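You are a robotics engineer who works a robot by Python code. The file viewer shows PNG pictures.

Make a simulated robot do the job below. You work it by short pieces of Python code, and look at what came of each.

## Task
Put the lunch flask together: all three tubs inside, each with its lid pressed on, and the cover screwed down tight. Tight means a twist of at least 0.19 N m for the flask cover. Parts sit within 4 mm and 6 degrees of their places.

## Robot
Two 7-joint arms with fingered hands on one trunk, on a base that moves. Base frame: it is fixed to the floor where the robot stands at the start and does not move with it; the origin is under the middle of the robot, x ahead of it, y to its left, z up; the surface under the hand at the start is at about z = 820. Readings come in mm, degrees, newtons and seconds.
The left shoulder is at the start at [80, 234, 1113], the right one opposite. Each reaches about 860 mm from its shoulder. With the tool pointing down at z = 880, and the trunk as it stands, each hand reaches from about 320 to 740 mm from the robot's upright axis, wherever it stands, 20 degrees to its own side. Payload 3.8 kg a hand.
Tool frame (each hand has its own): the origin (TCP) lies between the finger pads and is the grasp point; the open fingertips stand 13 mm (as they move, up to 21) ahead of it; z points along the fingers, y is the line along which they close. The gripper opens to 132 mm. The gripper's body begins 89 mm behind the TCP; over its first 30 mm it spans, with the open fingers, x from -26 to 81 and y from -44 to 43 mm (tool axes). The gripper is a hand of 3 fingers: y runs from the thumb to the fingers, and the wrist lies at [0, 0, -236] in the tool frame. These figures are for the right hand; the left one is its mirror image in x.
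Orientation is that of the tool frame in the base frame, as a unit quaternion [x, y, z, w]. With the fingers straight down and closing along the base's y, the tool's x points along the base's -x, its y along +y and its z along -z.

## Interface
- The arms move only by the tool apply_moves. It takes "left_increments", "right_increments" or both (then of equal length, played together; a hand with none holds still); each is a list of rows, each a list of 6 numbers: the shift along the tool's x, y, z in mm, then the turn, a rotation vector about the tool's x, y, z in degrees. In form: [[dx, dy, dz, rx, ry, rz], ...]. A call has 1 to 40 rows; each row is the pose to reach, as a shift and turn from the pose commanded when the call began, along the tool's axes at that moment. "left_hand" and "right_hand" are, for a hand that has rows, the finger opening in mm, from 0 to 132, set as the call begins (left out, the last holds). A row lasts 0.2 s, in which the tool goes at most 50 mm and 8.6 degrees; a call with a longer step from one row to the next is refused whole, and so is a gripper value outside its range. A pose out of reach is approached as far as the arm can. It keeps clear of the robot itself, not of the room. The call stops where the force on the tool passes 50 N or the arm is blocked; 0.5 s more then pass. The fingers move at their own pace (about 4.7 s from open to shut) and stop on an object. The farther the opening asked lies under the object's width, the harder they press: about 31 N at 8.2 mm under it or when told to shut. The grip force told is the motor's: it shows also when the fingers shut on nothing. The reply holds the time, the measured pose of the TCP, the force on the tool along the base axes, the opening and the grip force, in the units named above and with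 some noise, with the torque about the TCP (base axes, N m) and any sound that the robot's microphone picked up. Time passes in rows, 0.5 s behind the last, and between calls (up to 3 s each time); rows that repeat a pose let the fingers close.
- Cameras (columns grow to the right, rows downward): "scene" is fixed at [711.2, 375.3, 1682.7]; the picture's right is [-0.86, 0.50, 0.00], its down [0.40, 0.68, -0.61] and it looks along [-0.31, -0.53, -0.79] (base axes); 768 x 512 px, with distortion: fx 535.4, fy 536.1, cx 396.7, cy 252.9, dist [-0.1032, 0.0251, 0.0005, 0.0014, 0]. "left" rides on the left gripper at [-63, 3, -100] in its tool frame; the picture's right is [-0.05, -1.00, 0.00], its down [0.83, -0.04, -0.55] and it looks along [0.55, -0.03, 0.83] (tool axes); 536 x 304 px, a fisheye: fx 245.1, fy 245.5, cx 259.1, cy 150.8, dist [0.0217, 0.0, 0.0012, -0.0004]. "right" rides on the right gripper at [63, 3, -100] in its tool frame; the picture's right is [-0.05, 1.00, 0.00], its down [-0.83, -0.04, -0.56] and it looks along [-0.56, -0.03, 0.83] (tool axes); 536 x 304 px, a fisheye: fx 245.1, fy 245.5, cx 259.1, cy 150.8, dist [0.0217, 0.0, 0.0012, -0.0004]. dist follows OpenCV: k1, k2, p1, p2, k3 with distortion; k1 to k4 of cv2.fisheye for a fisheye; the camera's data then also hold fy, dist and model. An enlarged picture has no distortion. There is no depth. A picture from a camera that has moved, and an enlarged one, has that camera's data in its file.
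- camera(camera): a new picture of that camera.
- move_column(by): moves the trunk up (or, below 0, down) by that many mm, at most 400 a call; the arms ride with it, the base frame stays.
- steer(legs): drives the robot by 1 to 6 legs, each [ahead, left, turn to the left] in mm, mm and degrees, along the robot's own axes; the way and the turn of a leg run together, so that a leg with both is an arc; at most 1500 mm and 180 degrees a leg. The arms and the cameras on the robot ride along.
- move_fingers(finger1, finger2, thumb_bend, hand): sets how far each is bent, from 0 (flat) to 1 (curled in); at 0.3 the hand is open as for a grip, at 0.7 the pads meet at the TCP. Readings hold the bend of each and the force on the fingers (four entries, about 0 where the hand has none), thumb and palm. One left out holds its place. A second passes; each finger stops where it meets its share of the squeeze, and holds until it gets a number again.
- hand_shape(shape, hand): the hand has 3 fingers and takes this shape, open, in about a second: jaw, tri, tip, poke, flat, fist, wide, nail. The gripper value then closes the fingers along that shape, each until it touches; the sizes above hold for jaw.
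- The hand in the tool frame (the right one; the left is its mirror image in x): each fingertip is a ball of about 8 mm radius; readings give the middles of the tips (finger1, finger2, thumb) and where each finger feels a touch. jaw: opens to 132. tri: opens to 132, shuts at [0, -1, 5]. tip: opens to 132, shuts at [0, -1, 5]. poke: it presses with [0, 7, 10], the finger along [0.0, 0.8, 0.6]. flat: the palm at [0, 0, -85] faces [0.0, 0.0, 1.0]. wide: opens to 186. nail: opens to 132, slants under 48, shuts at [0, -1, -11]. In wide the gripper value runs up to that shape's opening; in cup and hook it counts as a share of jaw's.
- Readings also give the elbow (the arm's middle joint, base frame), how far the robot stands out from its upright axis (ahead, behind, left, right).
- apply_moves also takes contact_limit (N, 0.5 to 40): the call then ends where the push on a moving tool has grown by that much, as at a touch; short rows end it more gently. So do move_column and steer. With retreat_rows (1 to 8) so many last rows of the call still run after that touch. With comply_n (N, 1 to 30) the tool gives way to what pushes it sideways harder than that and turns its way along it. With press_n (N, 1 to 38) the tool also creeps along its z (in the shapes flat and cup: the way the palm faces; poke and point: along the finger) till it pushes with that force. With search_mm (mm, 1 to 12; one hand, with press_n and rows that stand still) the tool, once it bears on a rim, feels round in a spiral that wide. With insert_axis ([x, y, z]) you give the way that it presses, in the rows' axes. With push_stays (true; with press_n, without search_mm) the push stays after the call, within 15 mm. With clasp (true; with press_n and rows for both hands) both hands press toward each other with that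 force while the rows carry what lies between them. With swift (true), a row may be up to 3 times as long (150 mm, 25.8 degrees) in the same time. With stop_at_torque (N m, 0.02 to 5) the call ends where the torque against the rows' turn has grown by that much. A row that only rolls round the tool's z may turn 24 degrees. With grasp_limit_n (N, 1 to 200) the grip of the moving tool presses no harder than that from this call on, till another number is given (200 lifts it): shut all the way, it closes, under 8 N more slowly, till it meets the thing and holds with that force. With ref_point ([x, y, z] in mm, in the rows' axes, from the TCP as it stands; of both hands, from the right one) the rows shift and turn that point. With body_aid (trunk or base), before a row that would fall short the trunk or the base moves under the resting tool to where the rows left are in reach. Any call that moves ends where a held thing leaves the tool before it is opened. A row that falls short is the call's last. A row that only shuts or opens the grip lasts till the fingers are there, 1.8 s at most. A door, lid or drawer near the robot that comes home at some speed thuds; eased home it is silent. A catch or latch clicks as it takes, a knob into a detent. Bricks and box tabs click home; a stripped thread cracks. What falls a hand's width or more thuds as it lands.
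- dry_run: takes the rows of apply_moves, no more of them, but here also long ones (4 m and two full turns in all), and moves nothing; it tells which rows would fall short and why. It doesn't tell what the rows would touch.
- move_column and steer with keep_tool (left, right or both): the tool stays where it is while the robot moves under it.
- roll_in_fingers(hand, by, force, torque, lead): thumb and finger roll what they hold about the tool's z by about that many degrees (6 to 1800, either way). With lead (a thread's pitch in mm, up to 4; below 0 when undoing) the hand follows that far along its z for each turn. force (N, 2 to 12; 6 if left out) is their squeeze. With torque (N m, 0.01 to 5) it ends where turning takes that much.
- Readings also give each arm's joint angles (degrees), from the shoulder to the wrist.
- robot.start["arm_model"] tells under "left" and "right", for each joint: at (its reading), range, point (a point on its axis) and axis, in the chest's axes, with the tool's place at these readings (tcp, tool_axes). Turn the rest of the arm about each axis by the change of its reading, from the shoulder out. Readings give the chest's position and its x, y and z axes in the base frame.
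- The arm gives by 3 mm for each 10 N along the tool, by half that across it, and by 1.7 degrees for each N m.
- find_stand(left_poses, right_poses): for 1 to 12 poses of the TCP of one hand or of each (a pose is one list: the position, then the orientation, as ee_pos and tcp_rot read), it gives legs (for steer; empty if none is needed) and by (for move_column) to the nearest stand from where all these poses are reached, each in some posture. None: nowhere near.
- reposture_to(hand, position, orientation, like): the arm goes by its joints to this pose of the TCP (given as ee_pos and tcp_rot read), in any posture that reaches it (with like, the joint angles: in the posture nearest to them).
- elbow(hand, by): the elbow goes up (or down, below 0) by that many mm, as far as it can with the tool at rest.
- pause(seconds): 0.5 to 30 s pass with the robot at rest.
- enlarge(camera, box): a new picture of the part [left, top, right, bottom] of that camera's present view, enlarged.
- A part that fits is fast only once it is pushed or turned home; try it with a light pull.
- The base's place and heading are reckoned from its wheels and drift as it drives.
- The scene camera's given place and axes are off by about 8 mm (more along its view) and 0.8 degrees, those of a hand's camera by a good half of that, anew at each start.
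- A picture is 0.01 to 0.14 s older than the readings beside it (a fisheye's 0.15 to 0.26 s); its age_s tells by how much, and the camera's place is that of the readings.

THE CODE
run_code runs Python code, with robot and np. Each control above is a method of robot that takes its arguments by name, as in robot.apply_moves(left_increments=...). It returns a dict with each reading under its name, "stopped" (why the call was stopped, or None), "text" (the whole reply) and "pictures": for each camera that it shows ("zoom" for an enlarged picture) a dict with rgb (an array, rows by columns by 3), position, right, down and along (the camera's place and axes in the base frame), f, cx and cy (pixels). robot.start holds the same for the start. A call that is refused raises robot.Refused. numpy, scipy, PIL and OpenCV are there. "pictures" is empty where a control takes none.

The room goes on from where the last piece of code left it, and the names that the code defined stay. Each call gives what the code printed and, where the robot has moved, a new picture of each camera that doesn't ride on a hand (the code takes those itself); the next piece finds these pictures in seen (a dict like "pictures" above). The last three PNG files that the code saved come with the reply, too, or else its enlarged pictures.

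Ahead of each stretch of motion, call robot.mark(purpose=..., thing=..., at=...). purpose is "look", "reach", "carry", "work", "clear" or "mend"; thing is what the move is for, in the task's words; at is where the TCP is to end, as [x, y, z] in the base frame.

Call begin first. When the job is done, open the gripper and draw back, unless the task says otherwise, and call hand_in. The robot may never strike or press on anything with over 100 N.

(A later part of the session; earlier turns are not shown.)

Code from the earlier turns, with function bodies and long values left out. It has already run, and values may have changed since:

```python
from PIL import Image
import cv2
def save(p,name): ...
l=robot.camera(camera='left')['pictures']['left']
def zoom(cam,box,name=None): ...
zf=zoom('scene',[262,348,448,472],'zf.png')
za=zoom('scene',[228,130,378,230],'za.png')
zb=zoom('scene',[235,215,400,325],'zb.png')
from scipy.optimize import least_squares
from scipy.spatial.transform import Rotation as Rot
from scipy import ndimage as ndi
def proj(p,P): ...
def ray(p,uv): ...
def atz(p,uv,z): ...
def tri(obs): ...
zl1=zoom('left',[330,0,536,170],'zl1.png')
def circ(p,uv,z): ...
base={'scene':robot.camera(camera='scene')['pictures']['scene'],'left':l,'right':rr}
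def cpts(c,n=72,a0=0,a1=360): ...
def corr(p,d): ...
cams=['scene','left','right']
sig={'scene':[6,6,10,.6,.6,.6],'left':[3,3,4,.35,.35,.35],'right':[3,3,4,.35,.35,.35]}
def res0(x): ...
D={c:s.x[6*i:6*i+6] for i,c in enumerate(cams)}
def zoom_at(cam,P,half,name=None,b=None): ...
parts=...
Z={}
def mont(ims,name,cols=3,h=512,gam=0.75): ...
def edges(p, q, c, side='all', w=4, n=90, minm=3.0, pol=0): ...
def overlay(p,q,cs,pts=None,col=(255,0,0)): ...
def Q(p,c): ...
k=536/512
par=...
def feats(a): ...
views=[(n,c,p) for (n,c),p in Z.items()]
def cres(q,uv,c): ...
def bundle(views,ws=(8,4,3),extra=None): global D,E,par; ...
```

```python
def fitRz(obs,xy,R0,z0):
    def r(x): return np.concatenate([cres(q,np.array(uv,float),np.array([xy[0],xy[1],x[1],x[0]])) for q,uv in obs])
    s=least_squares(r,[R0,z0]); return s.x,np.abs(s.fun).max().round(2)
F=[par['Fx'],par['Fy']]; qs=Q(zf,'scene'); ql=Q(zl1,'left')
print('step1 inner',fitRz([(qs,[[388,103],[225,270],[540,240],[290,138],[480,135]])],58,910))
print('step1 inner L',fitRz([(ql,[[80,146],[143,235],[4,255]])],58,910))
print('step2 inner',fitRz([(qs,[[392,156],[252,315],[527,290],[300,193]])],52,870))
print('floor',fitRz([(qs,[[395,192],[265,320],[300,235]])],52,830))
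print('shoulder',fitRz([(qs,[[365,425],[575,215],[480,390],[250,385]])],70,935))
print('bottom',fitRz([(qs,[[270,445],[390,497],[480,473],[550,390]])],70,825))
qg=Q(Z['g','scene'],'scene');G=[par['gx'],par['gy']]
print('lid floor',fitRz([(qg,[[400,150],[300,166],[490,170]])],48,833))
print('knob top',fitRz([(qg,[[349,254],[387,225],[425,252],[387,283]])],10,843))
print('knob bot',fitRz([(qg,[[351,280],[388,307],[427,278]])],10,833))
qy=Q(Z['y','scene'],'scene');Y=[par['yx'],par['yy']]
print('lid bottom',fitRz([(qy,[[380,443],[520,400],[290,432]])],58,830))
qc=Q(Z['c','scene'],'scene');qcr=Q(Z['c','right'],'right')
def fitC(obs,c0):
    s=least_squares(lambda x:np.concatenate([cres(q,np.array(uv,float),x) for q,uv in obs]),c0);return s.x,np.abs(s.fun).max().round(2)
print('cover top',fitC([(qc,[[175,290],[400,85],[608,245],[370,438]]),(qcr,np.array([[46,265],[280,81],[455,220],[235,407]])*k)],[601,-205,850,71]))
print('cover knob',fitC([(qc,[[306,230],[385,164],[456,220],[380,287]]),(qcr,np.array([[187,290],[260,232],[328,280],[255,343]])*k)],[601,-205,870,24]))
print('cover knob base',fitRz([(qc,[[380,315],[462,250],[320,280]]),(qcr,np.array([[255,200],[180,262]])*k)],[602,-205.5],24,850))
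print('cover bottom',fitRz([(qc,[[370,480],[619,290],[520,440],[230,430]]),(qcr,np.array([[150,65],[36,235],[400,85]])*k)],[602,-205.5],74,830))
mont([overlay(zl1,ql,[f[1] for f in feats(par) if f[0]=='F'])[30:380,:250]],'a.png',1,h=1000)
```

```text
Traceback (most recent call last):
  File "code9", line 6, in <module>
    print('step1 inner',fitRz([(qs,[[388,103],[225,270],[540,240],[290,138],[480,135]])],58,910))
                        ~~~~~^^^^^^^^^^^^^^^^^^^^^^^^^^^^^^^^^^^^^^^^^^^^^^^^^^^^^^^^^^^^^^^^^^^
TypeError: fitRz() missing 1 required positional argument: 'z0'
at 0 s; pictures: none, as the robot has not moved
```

```python
print('step1 inner',fitRz([(qs,[[388,103],[225,270],[540,240],[290,138],[480,135]])],F,58,910))
print('step1 inner L',fitRz([(ql,[[80,146],[143,235],[4,255]])],F,58,910))
print('step2 inner',fitRz([(qs,[[392,156],[252,315],[527,290],[300,193]])],F,52,870))
print('floor',fitRz([(qs,[[395,192],[265,320],[300,235]])],F,52,830))
print('shoulder',fitRz([(qs,[[365,425],[575,215],[480,390],[250,385]])],F,70,935))
print('bottom',fitRz([(qs,[[270,445],[390,497],[480,473],[550,390]])],F,70,825))
qg=Q(Z['g','scene'],'scene');G=[par['gx'],par['gy']]
print('lid floor',fitRz([(qg,[[400,150],[300,166],[490,170]])],G,48,833))
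print('knob top',fitRz([(qg,[[349,254],[387,225],[425,252],[387,283]])],G,10,843))
print('knob bot',fitRz([(qg,[[351,280],[388,307],[427,278]])],G,10,833))
qy=Q(Z['y','scene'],'scene');Y=[par['yx'],par['yy']]
print('lid bottom',fitRz([(qy,[[380,443],[520,400],[290,432]])],Y,58,830))
qc=Q(Z['c','scene'],'scene');qcr=Q(Z['c','right'],'right')
def fitC(obs,c0):
    s=least_squares(lambda x:np.concatenate([cres(q,np.array(uv,float),x) for q,uv in obs]),c0);return s.x,np.abs(s.fun).max().round(2)
k=536/512
print('cover top',fitC([(qc,[[175,290],[400,85],[608,245],[370,438]]),(qcr,np.array([[46,265],[280,81],[455,220],[235,407]])*k)],[601,-205,850,71]))
print('cover knob',fitC([(qc,[[306,230],[385,164],[456,220],[380,287]]),(qcr,np.array([[187,290],[260,232],[328,280],[255,343]])*k)],[601,-205,870,24]))
print('cover knob base',fitRz([(qc,[[380,315],[462,250],[320,280]]),(qcr,np.array([[255,200],[180,262]])*k)],[602,-205.5],24,850))
print('cover bottom',fitRz([(qc,[[370,480],[619,290],[520,440],[230,430]]),(qcr,np.array([[150,65],[36,235],[400,85]])*k)],[602,-205.5],74,830))
mont([overlay(zl1,ql,[f[1] for f in feats(par) if f[0]=='F'])[30:380,:250]],'a.png',1,h=1000)
```

```text
step1 inner (array([ 57.86, 904.59]), np.float64(0.77))
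step1 inner L (array([ 56.64, 909.01]), np.float64(0.48))
step2 inner (array([ 52.69, 866.94]), np.float64(0.23))
floor (array([ 51.6 , 833.37]), np.float64(0.43))
shoulder (array([ 70.61, 934.25]), np.float64(0.28))
bottom (array([ 66.21, 824.45]), np.float64(0.39))
lid floor (array([ 46.49, 834.24]), np.float64(1.09))
knob top (array([ 10.66, 840.38]), np.float64(0.51))
knob bot (array([ 10.62, 830.22]), np.float64(0.1))
lid bottom (array([ 55.94, 826.41]), np.float64(0.63))
cover top (array([ 600.25, -205.34,  849.37,   70.42]), np.float64(1.15))
cover knob (array([ 600.99, -205.25,  867.02,   23.99]), np.float64(0.61))
cover knob base (array([ 23.66, 848.43]), np.float64(1.12))
cover bottom (array([ 73.52, 827.26]), np.float64(1.53))
at 0 s; pictures: a.png
```

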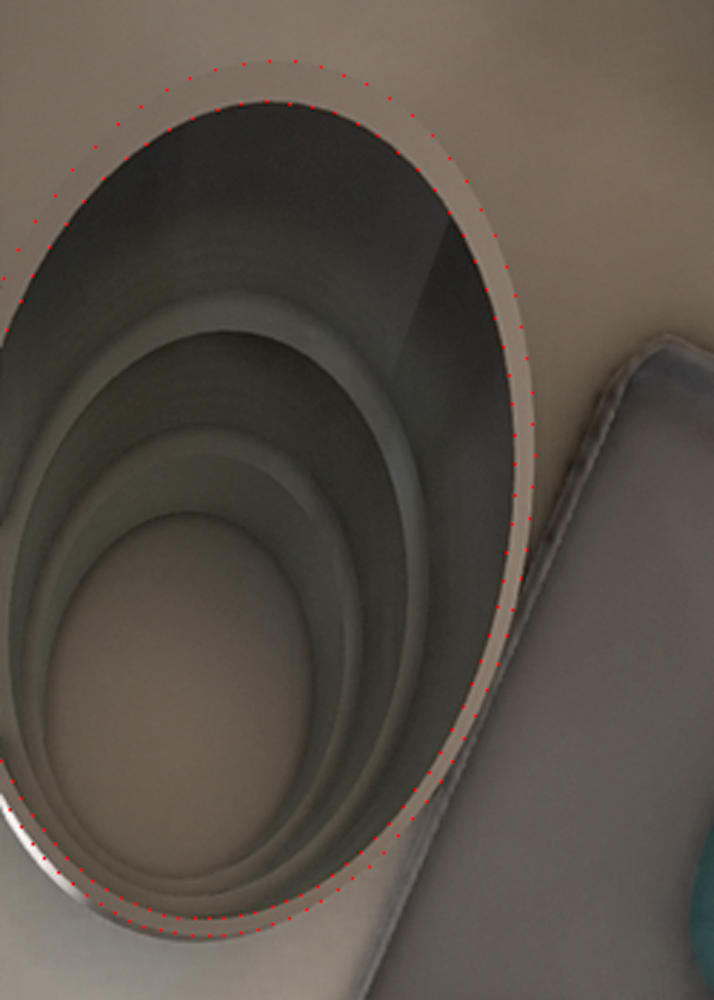

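```python
qb=Q(base['scene'],'scene')
print('near edge',atz(qb,[[394,115],[540,360],[625,510]],824))
print('wall',atz(qb,[[187,168],[222,340],[257,510]],824))
print('tray',atz(qb,[[222,170],[352,137],[440,330],[270,386]],833))
def qyaw(yaw): return (Rot.from_euler('z',yaw,degrees=True)*Rot.from_quat([0,1,0,0]))
def pose(P,yaw=0): return list(map(float,P))+list(map(float,qyaw(yaw).as_quat()))
rp=[pose([618,95,868],30),pose([618,95,1020],30),pose([537,-483,860]),pose([398,-453,860]),pose([464,-58,845]),pose([601,-205,865])]
r=robot.find_stand(right_poses=rp); print(r['text'])
S0=robot.start
def rows_for(st,hand,poses):
    p0=np.array(st[hand+'_ee_pos']);R0=Rot.from_quat(st[hand+'_tcp_rot'])
    return [list(map(float,np.r_[R0.inv().apply(np.array(p)-p0),np.degrees((R0.inv()*R).as_rotvec())])) for p,R in poses]
r=robot.dry_run(right_increments=rows_for(S0,'right',[([464,-58,900],qyaw(0)),([464,-58,845],qyaw(0)),([537,-483,900],qyaw(0)),([618,95,1020],qyaw(30)),([618,95,868],qyaw(30))]));print(r['text'])
zz=zoom('left',[130,120,400,304],'a.png')
zz=zoom('scene',[440,200,768,440],'b.png')
```

```text
near edge [[ 173.14 -541.95  824.  ]
 [ 290.28  153.21  824.  ]
 [ 337.62  413.83  824.  ]]
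wall [[ 673.74 -631.2   824.  ]
 [ 752.07 -167.44  824.  ]
 [ 807.75  129.68  824.  ]]
tray [[ 606.54 -570.69  833.  ]
 [ 304.34 -513.85  833.  ]
 [ 409.45   17.95  833.  ]
 [ 711.19  -38.5   833.  ]]
legs: [[150.0, 150.0, 0.0]]
by: 0.0
right hand would fall short: row 1, 2, 3, 4, 5 (row 1: joint 2 at its end (1 is at the shoulder); short by 146.0 mm and 0.0 degrees; the last pose is in reach with the trunk moved by -100.0 mm; with body_aid the robot looks for a place from which the rows are in reach)
right fingertips at the last pose, as now bent (base frame): [[572.0, 153.0, 863.0], [592.0, 165.0, 863.0], [656.0, 30.0, 864.0]]
at 0 s; pictures: scene, a.png, b.png
```

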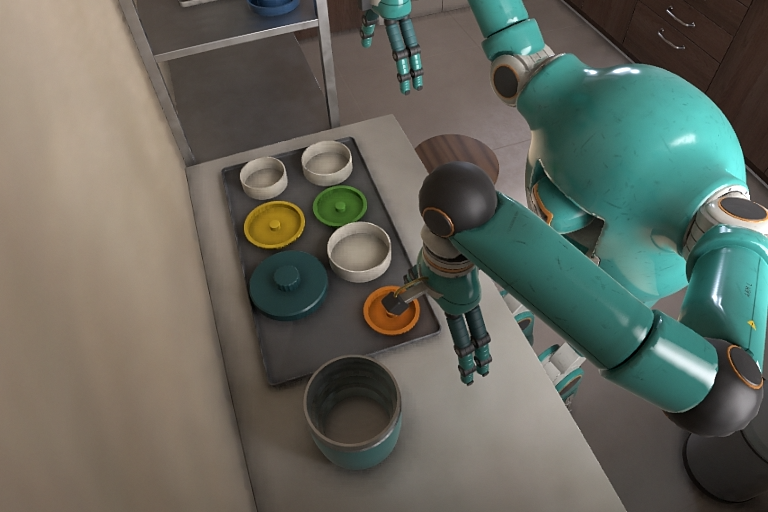

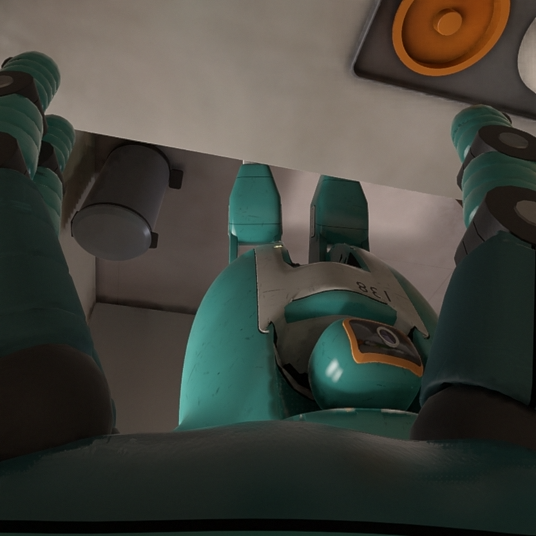

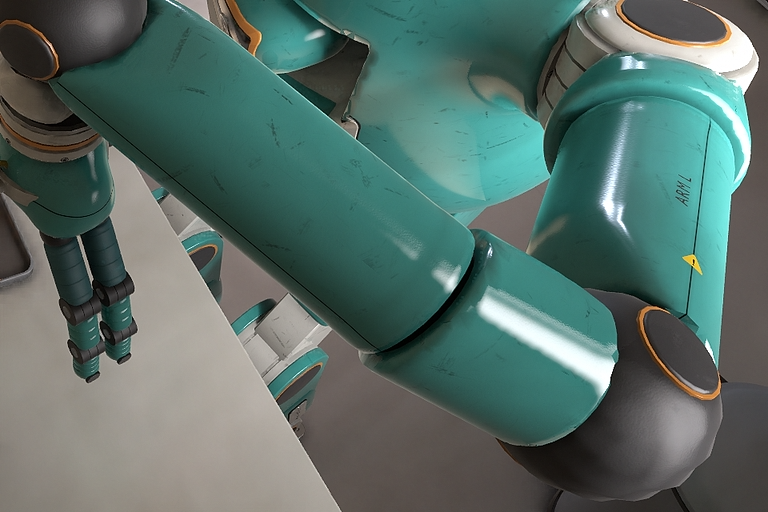

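```python
AM=robot.start['arm_model']
def rotm(ax,a):
    K=np.array([[0,-ax[2],ax[1]],[ax[2],0,-ax[0]],[-ax[1],ax[0],0]]);return np.eye(3)+np.sin(a)*K+(1-np.cos(a))*K@K
def chest_of(st): return np.array(st['chest position']),np.array(st['chest axes']).T
def fk(hand,q,ch):
    m=AM[hand];Rm=np.eye(3);t=np.zeros(3);pts=[];axs=[]
    for i in range(7):
        p=np.array(m['point'][i]);ax=np.array(m['axis'][i]);ax=ax/np.linalg.norm(ax)
        pts.append(Rm@p+t);axs.append(Rm@ax)
        Ri=rotm(ax,np.radians(q[i]-m['at'][i])); t=t+Rm@(p-Ri@p); Rm=Rm@Ri
    c,C=ch
    return C@(Rm@np.array(m['tcp'])+t)+c, C@Rm@np.array(m['tool_axes']).T, np.array(pts)@C.T+c, np.array(axs)@C.T
ch0=chest_of(S0)
for h in ('left','right'):
    o=fk(h,S0[h+'_joint angles'],ch0);print(o[0],'\n',o[1],'\n',o[2])
def ik(hand,P,R,ch,q0,wc=0.0,it=200):
    rg=np.array(AM[hand]['range']);q=np.array(q0,float);Rt=R.as_matrix();mid=rg.mean(1);hw=(rg[:,1]-rg[:,0])/2
    for k_ in range(it):
        p,Rm,pts,axs=fk(hand,q,ch)
        e=np.r_[(np.array(P)-p)/300,Rot.from_matrix(Rt@Rm.T).as_rotvec()]
        J=np.r_[np.cross(axs,p-pts).T/300,axs.T]
        Ji=J.T@np.linalg.inv(J@J.T+1e-4*np.eye(6));dq=Ji@e
        if wc and k_<it-15:
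            u=(q-mid)/hw; dq+=(np.eye(7)-Ji@J)@(-wc*u**7)
        n=np.abs(dq).max()
        if n>0.2:dq*=0.2/n
        q=np.clip(q+np.degrees(dq),rg[:,0],rg[:,1])
        if n<1e-4:break
    p,Rm,pts,axs=fk(hand,q,ch)
    return q,np.linalg.norm(np.array(P)-p)+np.degrees(np.linalg.norm(Rot.from_matrix(Rt@Rm.T).as_rotvec())),pts[3],np.minimum(q-rg[:,0],rg[:,1]-q).min()
def chs(dx,dy,th=0,dz=0):
    Rz=Rot.from_euler('z',th,degrees=True).as_matrix();return Rz@ch0[0]+[dx,dy,dz],Rz@ch0[1]
rng=np.random.default_rng(0)
def sols(hand,P,R,ch,n=14):
    rg=np.array(AM[hand]['range']);out=[]
    for i in range(n):
        s=ik(hand,P,R,ch,rng.uniform(rg[:,0],rg[:,1]),wc=0.5,it=120)
        if s[1]<1 and not any(np.abs(s[0]-o[0]).max()<15 for o in out): out.append(s)
    return sorted(out,key=lambda s:-s[3])
for P in ([464,-58,845],[537,-483,865],[398,-453,865],[618,95,868],[618,95,1005]):
    print(P)
    for s in sols('right',P,qyaw(0),chs(70,50)): print('   ',s[0].round(),s[2].round(),round(s[3]))
```

```text
[ 492.28  121.22 1082.23] 
 [[-1.  0.  0.]
 [ 0.  1. -0.]
 [-0. -0. -1.]] 
 [[  52.39  174.   1092.3 ]
 [  80.22  233.7  1112.88]
 [ 160.09  281.14 1139.72]
 [ 358.14  366.68 1212.39]
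 [ 417.86  297.41 1252.27]
 [ 492.13  121.32 1318.56]
 [ 492.18  121.3  1263.63]]
[ 331.72 -288.24 1181.54] 
 [[-1.  0.  0.]
 [ 0.  1.  0.]
 [-0.  0. -1.]] 
 [[  52.39 -173.8  1092.3 ]
 [  62.77 -242.   1090.54]
 [  67.06 -310.42 1158.73]
 [ 100.51 -456.67 1330.02]
 [ 179.36 -414.2  1373.85]
 [ 331.58 -288.25 1417.88]
 [ 331.58 -288.25 1362.86]]
[464, -58, 845]
[537, -483, 865]
    [ 90. 101. -79.  88. -76.  76.  97.] [ 245. -489. 1167.] 39
    [ 74. 100. -60.  87. -78.  79.  97.] [ 243. -492. 1153.] 36
    [ 69. 100. -53.  87. 101. -80. -82.] [ 242. -494. 1147.] 35
    [116.  21. 110.  88.  87.  86.   7.] [ 474. -191. 1122.] 29
    [-32. 128.  25.  80. -53.  62.  88.] [ 267. -448. 1225.] 19
[398, -453, 865]
    [-28.  90.  48. 115. -87.  85. 108.] [ 106. -515. 1125.] 29
    [120.  17. 111. 119.  88.  83. -20.] [ 473. -166. 1138.] 25
    [ 84. 125. -82. 119. 104. -64. -77.] [ 127. -486. 1224.] 22
    [119.  17. 110. 119. -91. -85. 160.] [ 473. -165. 1129.] 12
[618, 95, 868]
    [119.  27. -86.  69. 100. -82. -24.] [ 472. -164. 1140.] 33
    [ 131.   26. -108.   69.  -60.   69.  151.] [ 460. -141. 1199.] 21
[618, 95, 1005]
    [ 142.   28. -104.   63.  -53.   83.  147.] [ 436. -141. 1262.] 25
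    [132.  29. -85.  63. 111. -92. -28.] [ 455. -155. 1221.] 23
at 0 s; pictures: none, as the robot has not moved
```

```python
qlb=Q(l,'left')
for z in (30,400,500): print(z,atz(qlb,[[260,165],[314,175]],z))
qn=[110,55,-85,85,-70,75,100]
T={'o':[464,-58,845],'oH':[464,-58,930],'S':[537,-483,865],'SH':[537,-483,930],'g':[429,-329,845],'M':[398,-453,865],'MH':[398,-453,930],'y':[567,-354,845],'B':[453,-199,865],'BH':[453,-199,980],'c':[601,-205,865],'F':[618,95,868],'FH':[618,95,1010]}
for b in [(0,100,0),(40,90,0),(60,80,0),(50,100,0)]:
    print(b)
    for n,P in T.items():
        s=ik('right',P,qyaw(30),chs(*b),qn,wc=0.5,it=150)
        print('  ',n,s[0].round(),round(s[1],1),s[2].round(),round(s[3]))
```

```text
30 [[-312.56   73.95   30.  ]
 [-372.55 -263.73   30.  ]]
400 [[ -34.64   90.19  400.  ]
 [ -75.42 -139.31  400.  ]]
500 [[  40.47   94.58  500.  ]
 [   4.89 -105.69  500.  ]]
(0, 100, 0)
   o [112.  66. -90. 113. -86.  75. 131.] 0.0 [ 342. -320. 1158.] 31
   oH [124.  69. -91. 112. -75.  80. 128.] 0.0 [ 326. -320. 1212.] 32
   S [ 97.  86. -85.  57. -73.  80.  51.] 0.0 [ 250. -409. 1142.] 35
   SH [108.  88. -90.  55. -73.  87.  50.] 0.0 [ 248. -404. 1171.] 28
   g [ 84. 103. -73. 111. -82.  72.  89.] 0.0 [ 166. -442. 1168.] 33
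   M [ 72. 114. -68.  98. -72.  69.  64.] 0.0 [ 115. -444. 1198.] 33
   MH [ 74. 117. -61.  97. -69.  79.  63.] 0.0 [ 103. -440. 1212.] 30
   y [100.  81. -85.  73. -78.  77.  73.] 0.0 [ 276. -391. 1140.] 38
   B [104.  88. -84. 116. -84.  77. 111.] 0.0 [ 247. -406. 1166.] 28
   BH [123.  91. -87. 113. -72.  89. 108.] 0.0 [ 233. -401. 1213.] 26
   c [110.  68. -90.  76. -78.  79.  91.] 0.0 [ 334. -331. 1151.] 36
   F [120.  26. -93.  51. -74.  81. 109.] 0.0 [ 402. -108. 1142.] 34
   FH [134.  26. -97.  43. -62.  92. 103.] 0.0 [ 383.  -88. 1220.] 23
(40, 90, 0)
   o [112.  67. -90. 121. -88.  75. 139.] 0.0 [ 378. -334. 1159.] 23
   oH [126.  70. -91. 121. -75.  78. 135.] 0.0 [ 360. -334. 1218.] 23
   S [ 92.  95. -81.  72. -74.  78.  57.] 0.0 [ 246. -440. 1154.] 37
   SH [104.  97. -86.  71. -74.  86.  57.] 0.0 [ 242. -437. 1178.] 29
   g [ 78. 109. -68. 120. -82.  69.  92.] 0.0 [ 177. -455. 1183.] 24
   M [ 71. 121. -70. 107. -70.  64.  65.] 0.0 [ 125. -447. 1222.] 26
   MH [ 75. 124. -65. 106. -67.  74.  63.] 0.0 [ 107. -441. 1235.] 23
   y [ 97.  88. -83.  86. -80.  76.  79.] 0.0 [ 283. -422. 1148.] 39
   B [102.  91. -82. 126. -85.  77. 117.] 0.0 [ 270. -426. 1168.] 18
   BH [122.  95. -84. 122. -71.  89. 113.] 0.0 [ 253. -422. 1211.] 22
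   c [109.  73. -89.  89. -80.  78.  98.] 0.0 [ 354. -364. 1157.] 37
   F [121.  31. -93.  66. -74.  78. 119.] 0.0 [ 441. -140. 1156.] 37
   FH [136.  32. -95.  60. -62.  89. 113.] 0.0 [ 419. -128. 1238.] 26
(60, 80, 0)
   o [112.  66. -90. 125. -88.  75. 143.] 0.0 [ 401. -340. 1160.] 19
   oH [127.  69. -92. 124. -74.  77. 139.] 0.0 [ 381. -340. 1223.] 20
   S [ 88.  99. -78.  80. -75.  77.  60.] 0.0 [ 245. -457. 1161.] 38
   SH [101. 101. -82.  78. -75.  86.  60.] 0.0 [ 240. -454. 1181.] 29
   g [ 74. 111. -65. 125. -83.  68.  95.] 0.0 [ 186. -464. 1191.] 19
   M [ 72. 124. -73. 112. -71.  62.  66.] 0.0 [ 129. -453. 1232.] 23
   MH [ 80. 128. -70. 111. -67.  74.  64.] 0.0 [ 108. -448. 1239.] 19
   y [ 95.  91. -81.  93. -81.  76.  83.] 0.0 [ 289. -440. 1151.] 39
   B [102.  92. -81. 130. -86.  77. 121.] 0.0 [ 286. -438. 1168.] 14
   BH [122.  96. -83. 127. -70.  89. 117.] 0.0 [ 268. -434. 1212.] 17
   c [109.  75. -88.  95. -81.  78. 103.] 0.0 [ 366. -381. 1160.] 37
   F [122.  31. -94.  71. -74.  77. 123.] 0.0 [ 460. -152. 1162.] 38
   FH [136.  33. -95.  65. -62.  88. 118.] 0.0 [ 437. -143. 1244.] 27
(50, 100, 0)
   o [111.  69. -89. 124. -88.  75. 139.] 0.0 [ 380. -335. 1158.] 20
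   oH [126.  72. -91. 123. -75.  79. 135.] 0.0 [ 362. -334. 1217.] 21
   S [ 90.  97. -79.  73. -74.  78.  56.] 0.0 [ 247. -433. 1156.] 37
   SH [103.  99. -85.  71. -74.  86.  55.] 0.0 [ 243. -430. 1178.] 29
   g [ 75. 111. -67. 121. -81.  68.  91.] 0.0 [ 176. -444. 1191.] 23
   M [ 70. 122. -72. 107. -69.  63.  62.] 0.0 [ 127. -435. 1227.] 25
   MH [ 76. 126. -68. 106. -66.  74.  61.] 0.0 [ 108. -430. 1238.] 21
   y [ 95.  90. -82.  87. -80.  76.  78.] 0.0 [ 283. -418. 1149.] 39
   B [100.  94. -80. 127. -85.  77. 116.] 0.0 [ 266. -423. 1168.] 17
   BH [121.  97. -82. 124. -70.  90. 113.] 0.0 [ 250. -419. 1209.] 20
   c [109.  76. -88.  91. -80.  78.  98.] 0.0 [ 354. -364. 1158.] 37
   F [121.  34. -93.  71. -75.  78. 121.] 0.0 [ 450. -146. 1161.] 37
   FH [136.  35. -95.  65. -62.  88. 115.] 0.0 [ 428. -136. 1242.] 27
at 0 s; pictures: none, as the robot has not moved
```

```python
print('bin',tri([(qb,[728,470]),(qlb,[172,207])]))
def side(az,tilt):
    a,t=np.radians([az,tilt]);z=np.array([np.cos(a)*np.cos(t),np.sin(a)*np.cos(t),-np.sin(t)]);y=np.array([-np.sin(a),np.cos(a),0]);x=np.cross(y,z)
    return Rot.from_matrix(np.c_[x,y,z])
Fc=np.array([618,95,0.])
for az in (-50,-70):
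  d=np.array([np.cos(np.radians(az)),np.sin(np.radians(az)),0])
  for P,t in ((Fc-170*d+[0,0,990],15),(Fc+[0,0,885],6)):
    print(az,P,t)
    for s in sols('left',P,side(az,t),chs(30,95),n=12): print('   ',s[0].round(),s[2].round(),round(s[3]))
    s=ik('left',P,side(az,t),chs(30,95),S0['left_joint angles'],wc=0.5);print('  from now',s[0].round(),round(s[1],1),s[2].round())
  off=np.array([30,95,0])
  r=robot.dry_run(left_increments=rows_for(S0,'left',[(Fc-170*d+[0,0,990]-off,side(az,15)),(Fc-100*d+[0,0,895]-off,side(az,6)),(Fc+[0,0,885]-off,side(az,6))]));print(r['text'])
```

```text
bin (array([-37.21, 441.23, 600.94]), [np.float64(60.44768068473884), np.float64(60.44768068473867)])
-50 [508.73 225.23 990.  ] 15
    [ -27.  127.   31.  134.  -61.  -25. -111.] [ 222.  592. 1233.] 10
    [-27. 128.  31. 134. 119.  25.  69.] [ 223.  591. 1234.] 10
    [ 32.  46.   6. 138.  67. -55.  88.] [183. 556. 869.] 6
    [ 113.  100. -109.  140.  135.   17.   42.] [ 218.  626. 1184.] 4
    [ 111.  100. -106.  140.  -44.  -17. -139.] [ 217.  627. 1182.] 4
  from now [  31.   57.    1.  138. -113.   45.  -87.] 0.0 [180. 592. 911.]
-50 [618.  95. 885.] 6
    [ 40.  17. -11. 107.  56. -39.  59.] [219. 399. 798.] 37
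    [  43.   27.  -20.  107. -126.   30. -110.] [236. 442. 819.] 37
    [ 45.  32. -24. 107.  52. -26.  77.] [247. 462. 833.] 37
    [  98.   59. -102.  109.  -57.  -36. -129.] [ 380.  507. 1077.] 35
    [ 88.  60. -89. 109. 126.  29.  42.] [ 364.  523. 1042.] 35
  from now [  43.   27.  -20.  107. -126.   30. -110.] 0.0 [236. 442. 819.]
every row is in reach
left fingertips at the last pose, as now bent (base frame): [[650.0, 42.0, 897.0], [648.0, 44.0, 873.0], [534.0, -52.0, 885.0]]
-70 [559.86 254.75 990.  ] 15
    [ 44.  46.   8. 109. 102. -69.  50.] [242. 543. 888.] 35
    [  44.   46.    8.  109.  -78.   68. -130.] [242. 544. 889.] 35
    [ 119.   92. -115.  111.   25.   33.  150.] [ 256.  608. 1189.] 22
    [ 143.   15.  147.  110.  -71. -115.  -63.] [ 398.  257. 1244.] 0
  from now [  44.   46.    8.  109.  -78.   68. -130.] 0.0 [242. 543. 889.]
-70 [618.  95. 885.] 6
    [ 49.  25. -11.  92.  93. -51.  32.] [271. 427. 833.] 48
    [  99.   59. -104.   93. -117.  -32.  -70.] [ 383.  504. 1083.] 43
    [  49.   24.  -10.   92.  -88.   52. -148.] [270. 424. 832.] 24
  from now [  99.   59. -104.   93. -117.  -32.  -70.] 0.0 [ 383.  504. 1083.]
every row is in reach
left fingertips at the last pose, as now bent (base frame): [[661.0, 18.0, 897.0], [660.0, 21.0, 873.0], [520.0, -30.0, 885.0]]
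at 0 s; pictures: scene
```

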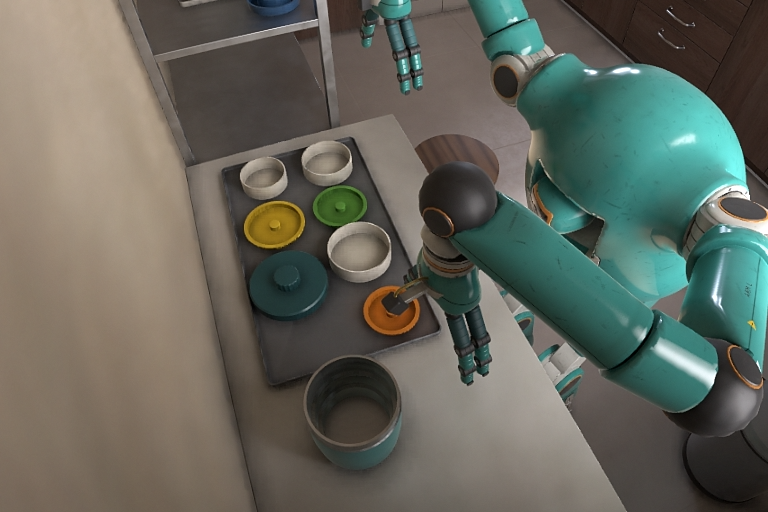

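```python
for z in (0,300,450,600): print(z,atz(qb,[[728,470],[683,465]],z),atz(qlb,[[172,207],[205,175],[197,212]],z))
zz=zoom('left',[90,120,290,280],'a.png')
zz=zoom('scene',[560,372,768,512],'b.png')
```

```text
0 [[-378.31  545.63    0.  ]
 [-268.12  455.68    0.  ]] [[-762.97  695.3     0.  ]
 [-435.72  416.21    0.  ]
 [-794.28  507.77    0.  ]]
300 [[-183.77  514.73  300.  ]
 [ -93.35  440.93  300.  ]] [[-429.31  550.83  300.  ]
 [-184.91  342.39  300.  ]
 [-452.69  410.77  300.  ]]
450 [[-86.5  499.29 450.  ]
 [ -5.97 433.56 450.  ]] [[-262.47  478.59  450.  ]
 [ -59.5   305.48  450.  ]
 [-281.89  362.27  450.  ]]
600 [[ 10.77 483.84 600.  ]
 [ 81.41 426.18 600.  ]] [[ -95.64  406.35  600.  ]
 [  65.91  268.58  600.  ]
 [-111.1   313.78  600.  ]]
at 0 s; pictures: a.png, b.png
```

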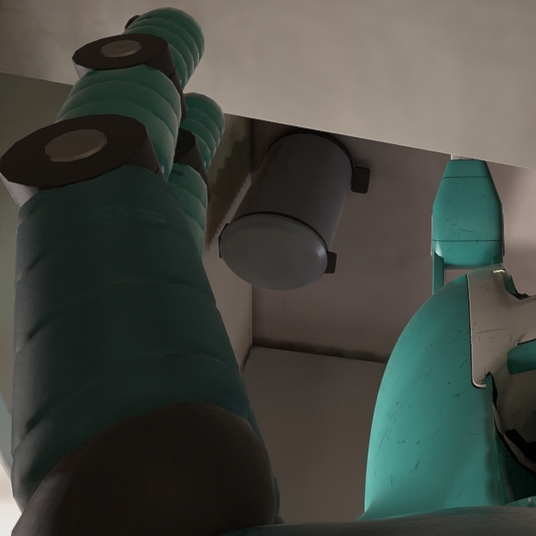

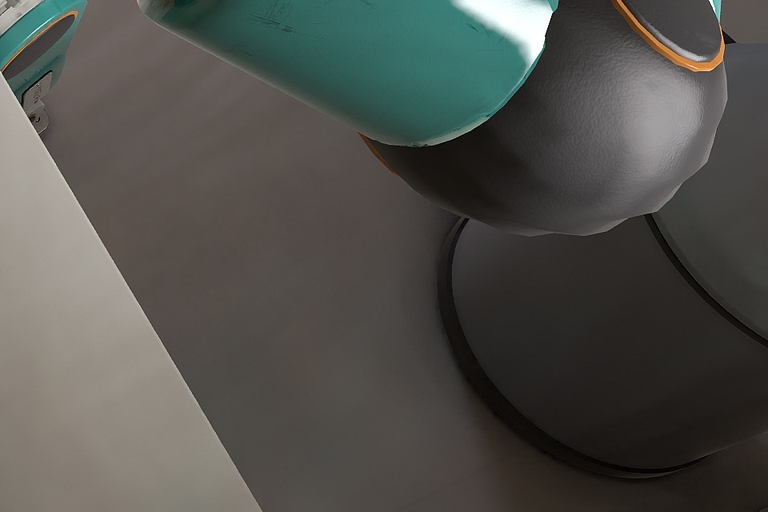

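```python
st=S0
def show(r,hands=('right',)):
    global st
    st=r
    print('t',r['time'],'stopped:',r['stopped'])
    for h in hands:
        e=(Rot.from_quat(r[h+'_tcp_rot'])*Rot.from_quat([0,1,0,0]).inv()).as_euler('zyx',degrees=True)
        print(h,r[h+'_ee_pos'],'ypr',e,'F',r[h+'_force'],'T',r[h+'_ft_torque'],'w',r[h+'_gripper_width'],'gf',r[h+'_gripper_force'])
        print('   tips',r[h+'_fingertips'],'ff',r[h+'_finger forces'],'q',r[h+'_joint angles'],'elb',r[h+'_elbow'])
    for ln in r['text'].split('\n'):
        if ln.split(':')[0] not in S0: print('  >',ln)
robot.mark(purpose='reach',thing='lid of the small tub',at=[464,-58,840])
r=robot.steer(legs=[[30,95,0]]);show(r,('left','right'));print(r['robot x, y, heading'],r['chest position'])
```

```text
t 1.9 stopped: None
left [522.2, 215.8, 1082.1] ypr [0.23 0.   0.11] F [-0.9, 0.6, -0.8] T [0.0, -0.03, 0.0] w 131.9 gf 0.1
   tips [[-12.4, 74.2, 5.4], [12.4, 74.0, 4.9], [-0.7, -75.7, 3.8]] ff [0.0, 0.0, 0.0, 0.0, 0.1, 0.1] q [123.0, 57.2, -62.3, 91.9, -72.2, 109.1, -22.9] elb [386.3, 463.2, 1211.6]
right [362.1, -193.3, 1181.9] ypr [ 0.  0. -0.] F [-0.9, 0.3, -0.2] T [0.0, -0.04, 0.01] w 132.2 gf 0.1
   tips [[12.6, 74.5, 5.1], [-11.5, 74.1, 4.4], [0.1, -75.1, 4.0]] ff [0.0, 0.0, 0.0, 0.0, 0.0, 0.0] q [30.0, 136.5, 28.3, 104.7, -36.4, 102.5, 129.6] elb [128.1, -359.6, 1332.5]
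[29.7, 96.4, 0.1] [63.5, 94.8, 1100.2]
at 2 s; pictures: scene
```

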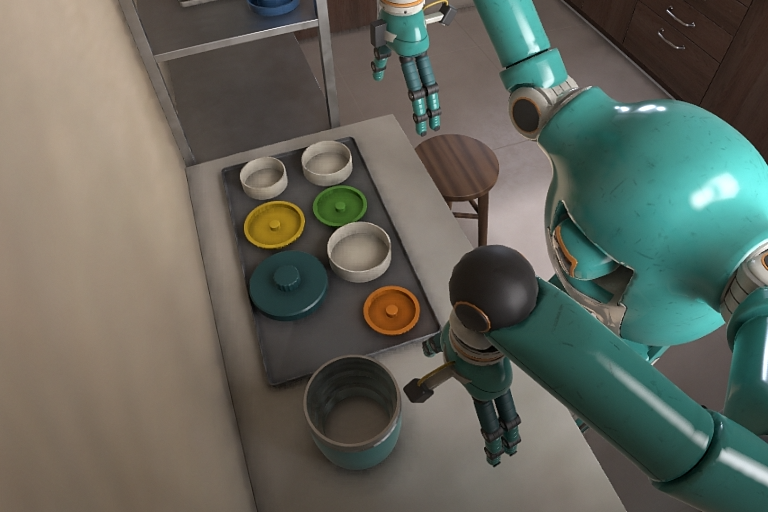

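```python
from scipy.interpolate import PchipInterpolator
def cur(h): return np.array(st[h+'_ee_pos']),Rot.from_quat(st[h+'_tcp_rot'])
def objP(n): return [par[n+'x'],par[n+'y'],{'F':940,'c':850}.get(n,845)]
views2=[]
def grab(cam,names,store):
    b=robot.camera(camera=cam)['pictures'][cam];out=[]
    for n in names:
        try:
            p=zoom_at(cam,objP(n),75,b=b);store.append((n,cam,p));out.append(p)
        except Exception as e: print(n,e)
    return b,out
b,o1=grab('right','SMBgyo',views2)
b2,o2=grab('left','oB',views2)
p=zoom('left',[200,0,440,90]);views2.append(('F','left',p))
views.append(('o','scene',zoom_at('scene',objP('o'),72)))
mont([overlay(p,Q(p,c),[f[1] for f in feats(par) if f[0]==n]) for n,c,p in views2],'a.png',3,h=450)
dL=np.array([np.cos(np.radians(-70)),np.sin(np.radians(-70)),0])
Lwait=Fc-170*dL+[0,0,1000]
r=robot.dry_run(left_increments=rows_for(st,'left',[(Lwait,side(-70,15))]));print(r['text'])
for way in ([([464,-58,930],qyaw(60))],[([480,-60,1120],qyaw(40)),([464,-58,930],qyaw(60))],[([400,-160,1130],qyaw(30))]):
    r=robot.dry_run(right_increments=rows_for(st,'right',way));print(r['text'])
```

```text
every row is in reach
left fingertips at the last pose, as now bent (base frame): [[632.0, 273.0, 1010.0], [630.0, 279.0, 987.0], [491.0, 226.0, 999.0]]
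right hand would fall short: row 1 (row 1: joint 2 at its end (1 is at the shoulder); short by 11.0 mm and 2.0 degrees; another posture of the arm reaches the last pose; with body_aid the robot looks for a place from which the rows are in reach)
right fingertips at the last pose, as now bent (base frame): [[394.0, -32.0, 924.0], [406.0, -11.0, 924.0], [529.0, -96.0, 925.0]]
right hand would fall short: row 1, 2 (row 1: joint 2 at its end (1 is at the shoulder); short by 29.0 mm and 6.0 degrees; another posture of the arm reaches the last pose; with body_aid the robot looks for a place from which the rows are in reach)
right fingertips at the last pose, as now bent (base frame): [[394.0, -32.0, 924.0], [406.0, -11.0, 924.0], [529.0, -96.0, 925.0]]
every row is in reach
right fingertips at the last pose, as now bent (base frame): [[353.0, -102.0, 1124.0], [374.0, -90.0, 1124.0], [438.0, -225.0, 1125.0]]
at 2 s; pictures: scene, a.png
```

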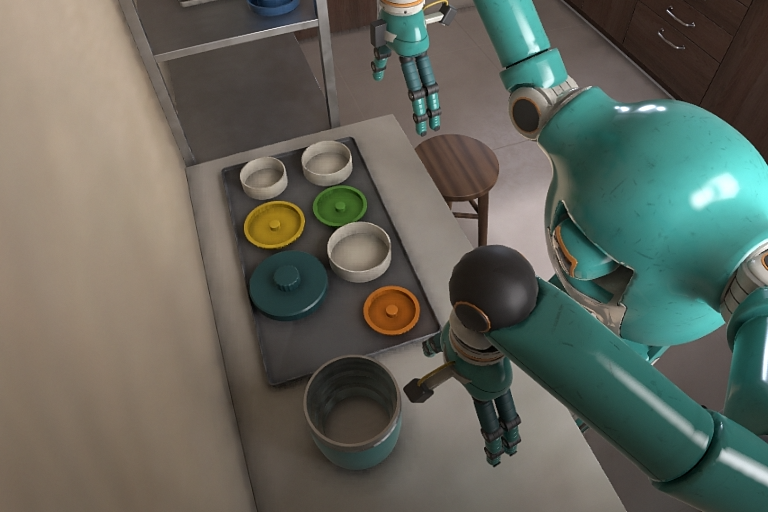

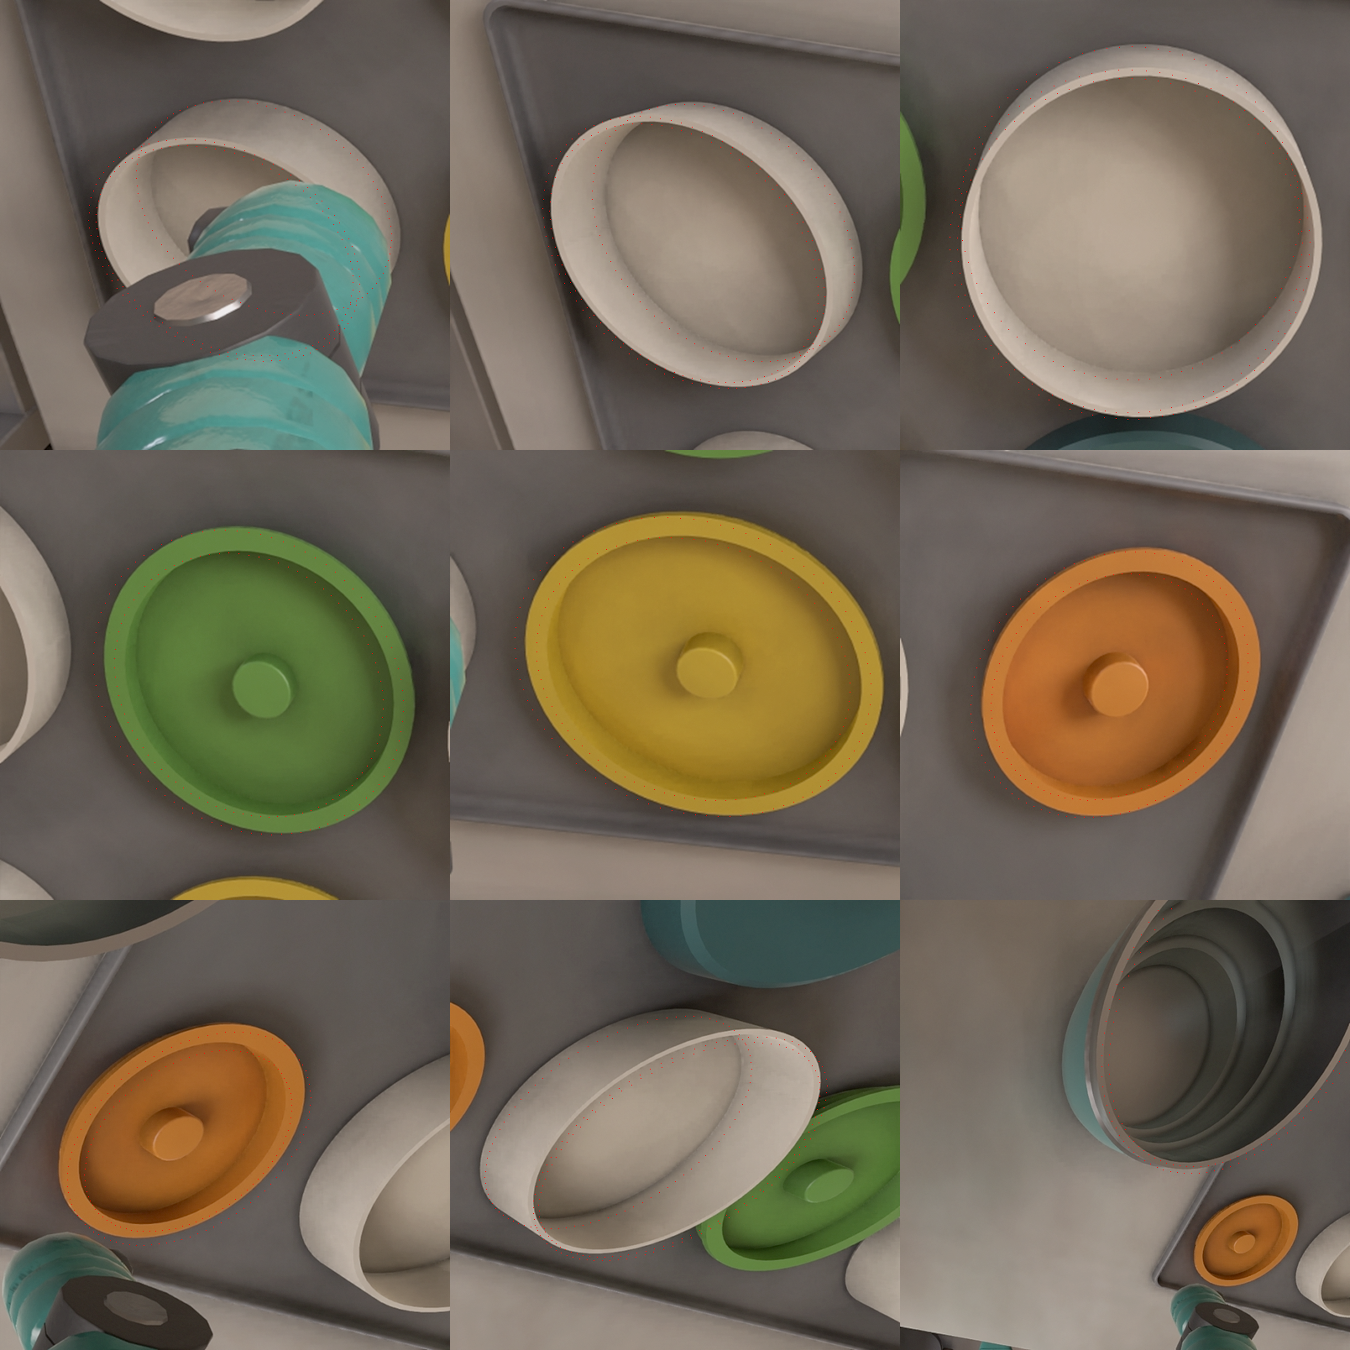

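```python
def ease(n):
    u=np.arange(1,n+1)/n
    return 0.35*u+0.65*(0.5-0.5*np.cos(np.pi*u))
def line(h,P,R,n):
    p0,R0=cur(h);rv=(R0.inv()*R).as_rotvec()
    return [(p0+(np.array(P)-p0)*s,R0*Rot.from_rotvec(rv*s)) for s in ease(n)]
robot.mark(purpose='reach',thing='flask (left hand) and lid of the small tub (right hand)',at=[464,-58,900])
r=robot.apply_moves(left_increments=rows_for(st,'left',line('left',Lwait,side(-70,15),17)),
                    right_increments=rows_for(st,'right',line('right',[400,-160,1110],qyaw(30),17)),right_hand=30)
show(r,('left','right'))
s=ik('right',[464,-58,900],qyaw(60),chest_of(st),qn,wc=0.5);print(s)
r=robot.reposture_to(hand='right',position=[464,-58,900],orientation=list(map(float,qyaw(60).as_quat())),like=list(map(float,s[0])))
show(r,('left','right'));print(r['chest position'])
hb=robot.camera(camera='right')['pictures']['right'];lb=robot.camera(camera='left')['pictures']['left']
mont([hb,lb],'a.png',1,h=608)
```

```text
t 4.2 stopped: stopped in row 8 (left hand): the arm was blocked; the commanded pose is now the measured one
left [527.6, 216.6, 1061.4] ypr [-19.95 -16.24 -15.59] F [-0.7, 0.1, 0.4] T [0.0, 0.03, -0.01] w 131.9 gf 0.0
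   tips [[-12.4, 74.2, 5.4], [12.4, 74.0, 4.9], [-0.7, -75.7, 3.8]] ff [0.1, 0.0, 0.1, 0.1, 0.1, 0.1] q [112.6, 71.9, -56.3, 112.2, -80.0, 85.9, -38.1] elb [343.4, 540.1, 1187.2]
right [368.7, -187.7, 1161.7] ypr [8.38 0.02 0.23] F [0.3, 0.7, -0.1] T [-0.02, 0.0, 0.03] w 33.0 gf 3.0
   tips [[11.6, 21.2, 5.8], [-12.3, 20.9, 5.0], [-0.2, -26.9, 4.7]] ff [0.0, 0.0, 0.1, 0.1, 0.0, 0.1] q [25.8, 136.7, 29.8, 106.7, -37.4, 98.4, 122.2] elb [140.6, -361.0, 1330.9]
  > left joints allow a turn about the tool's z of: [130.0, -210.0]
  > right joints allow a turn about the tool's z of: [60.0, -310.0]
  > the left forearm leant on something, up to 43 N
  > hardest press of base, trunk or arm so far: 43 N
  > stops so far: 1
  > stopped in row 8 (left hand): the arm was blocked; the commanded pose is now the measured one
(array([118.65,  67.99, -88.64, 118.49, -79.65,  78.35, 104.36]), np.float64(0.001387506916157931), array([ 357.22, -331.95, 1191.18]), np.float64(25.514772438946125))
t 4.9 stopped: stopped (left hand): the arm was blocked (forearm on something outside); the commanded pose is now the measured one
left [529.5, 210.9, 1059.0] ypr [-19.8  -15.98 -15.75] F [0.9, 0.3, 0.4] T [-0.01, 0.01, 0.04] w 131.9 gf 0.1
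   tips [[-12.4, 74.2, 5.4], [12.4, 74.0, 4.9], [-0.7, -75.7, 3.8]] ff [0.0, 0.0, 0.0, 0.1, 0.0, 0.1] q [113.0, 70.7, -56.5, 112.2, -80.5, 86.1, -37.0] elb [346.6, 532.7, 1186.4]
right [372.4, -184.5, 1161.7] ypr [ 8.26  0.11 -0.12] F [0.6, 0.3, -0.2] T [-0.01, 0.0, 0.0] w 25.3 gf 11.2
   tips [[11.7, 15.8, 4.1], [-11.8, 16.1, 3.2], [0.3, -16.8, 3.0]] ff [0.0, 0.0, 0.0, 0.0, 0.1, 0.1] q [25.8, 136.7, 29.8, 106.8, -37.5, 98.4, 122.2] elb [140.6, -361.0, 1330.9]
  > the left forearm leant on something, up to 30 N
  > hardest press of base, trunk or arm so far: 43 N
  > stops so far: 2
  > stopped (left hand): the arm was blocked (forearm on something outside); the commanded pose is now the measured one
[63.5, 95.2, 1102.0]
at 5 s; hardest press of base, trunk or arm so far: 43 N; pictures: scene, a.png
```

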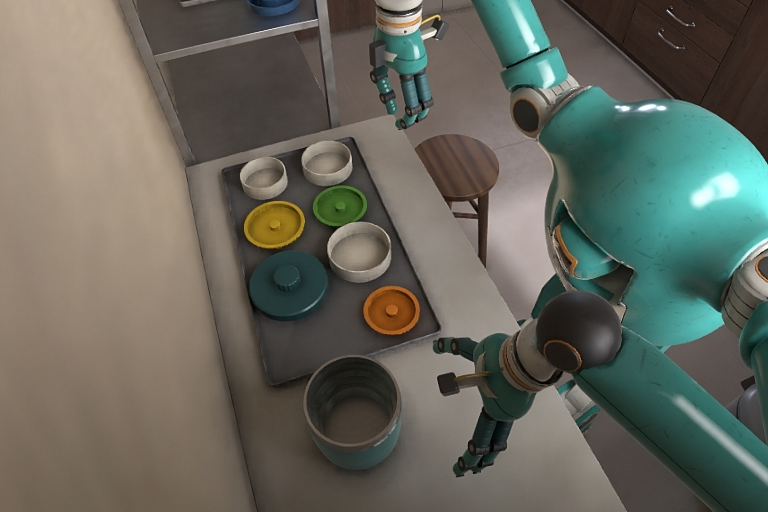

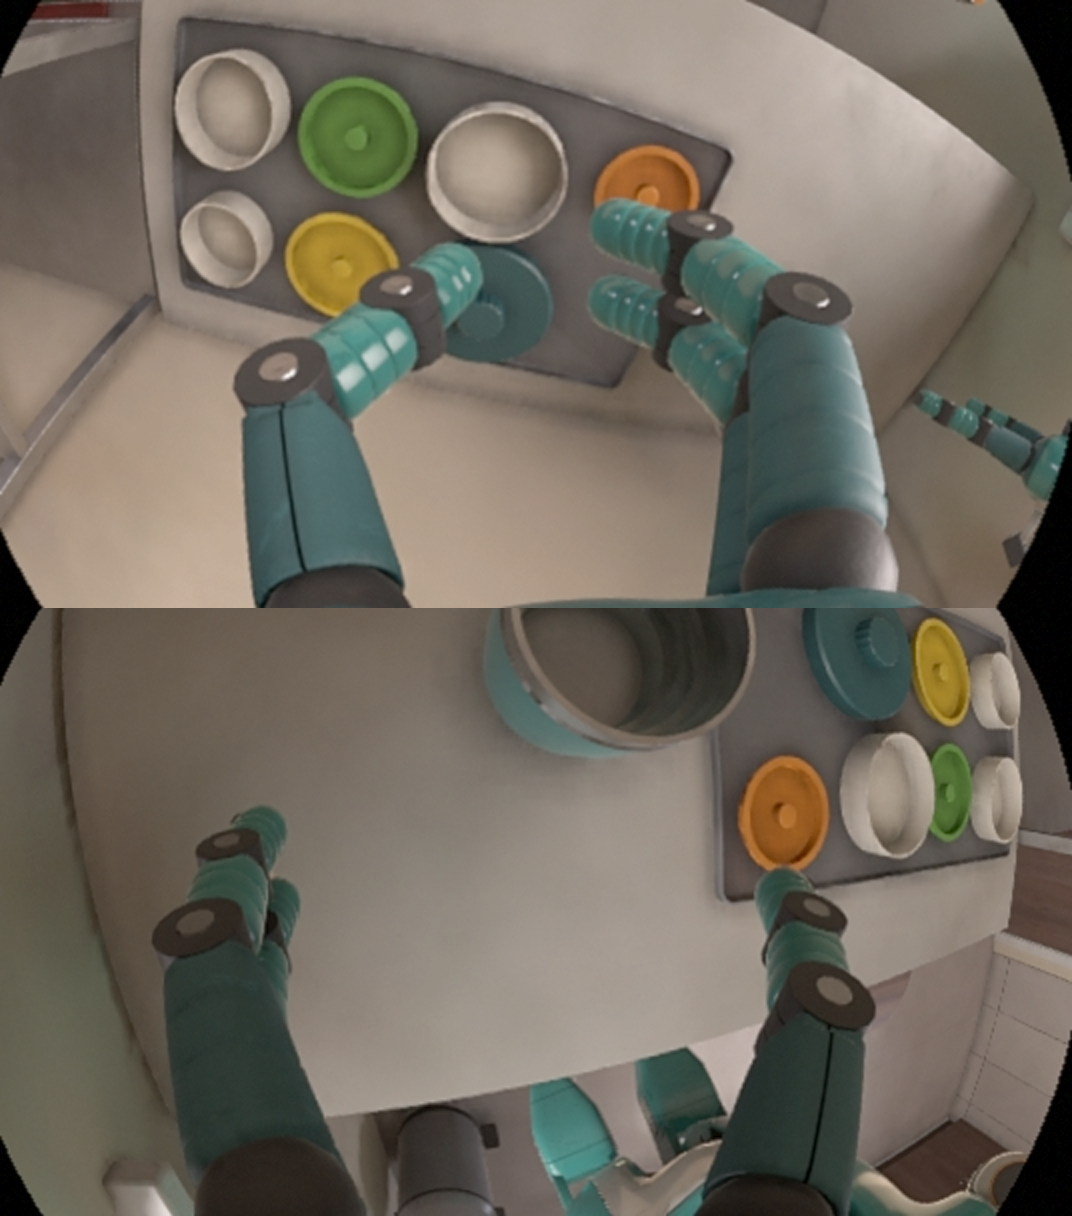

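```python
q_=Q(lb,'left')
print('left wall foot',atz(q_,[[30,20],[35,90],[50,165],[82,245]],824))
q_=Q(hb,'right')
print('left wall foot R',atz(q_,[[515,100],[490,150],[450,215]],824))
print('right end',atz(q_,[[72,20],[80,155]],824))
o=fk('left',st['left_joint angles'],chest_of(st));print(o[2])
z_1=zoom('left',[0,150,150,304],'a.png')
z_2=zoom('right',[400,0,536,200],'b.png')
mont([l],'c.png',1,h=760)
```

```text
left wall foot [[789.76 481.69 824.  ]
 [671.67 501.09 824.  ]
 [549.17 523.4  824.  ]
 [396.66 543.66 824.  ]]
left wall foot R [[364.24 539.55 824.  ]
 [534.72 530.67 824.  ]
 [810.98 533.64 824.  ]]
right end [[ 320.95 -565.92  824.  ]
 [ 655.17 -631.17  824.  ]]
[[  82.03  269.08 1093.97]
 [ 110.21  329.66 1111.22]
 [ 176.69  397.17 1130.53]
 [ 349.63  534.05 1186.84]
 [ 403.68  458.23 1222.7 ]
 [ 464.28  273.34 1278.03]
 [ 479.45  259.01 1227.22]]
at 5 s; hardest press of base, trunk or arm so far: 43 N; pictures: a.png, b.png, c.png
```

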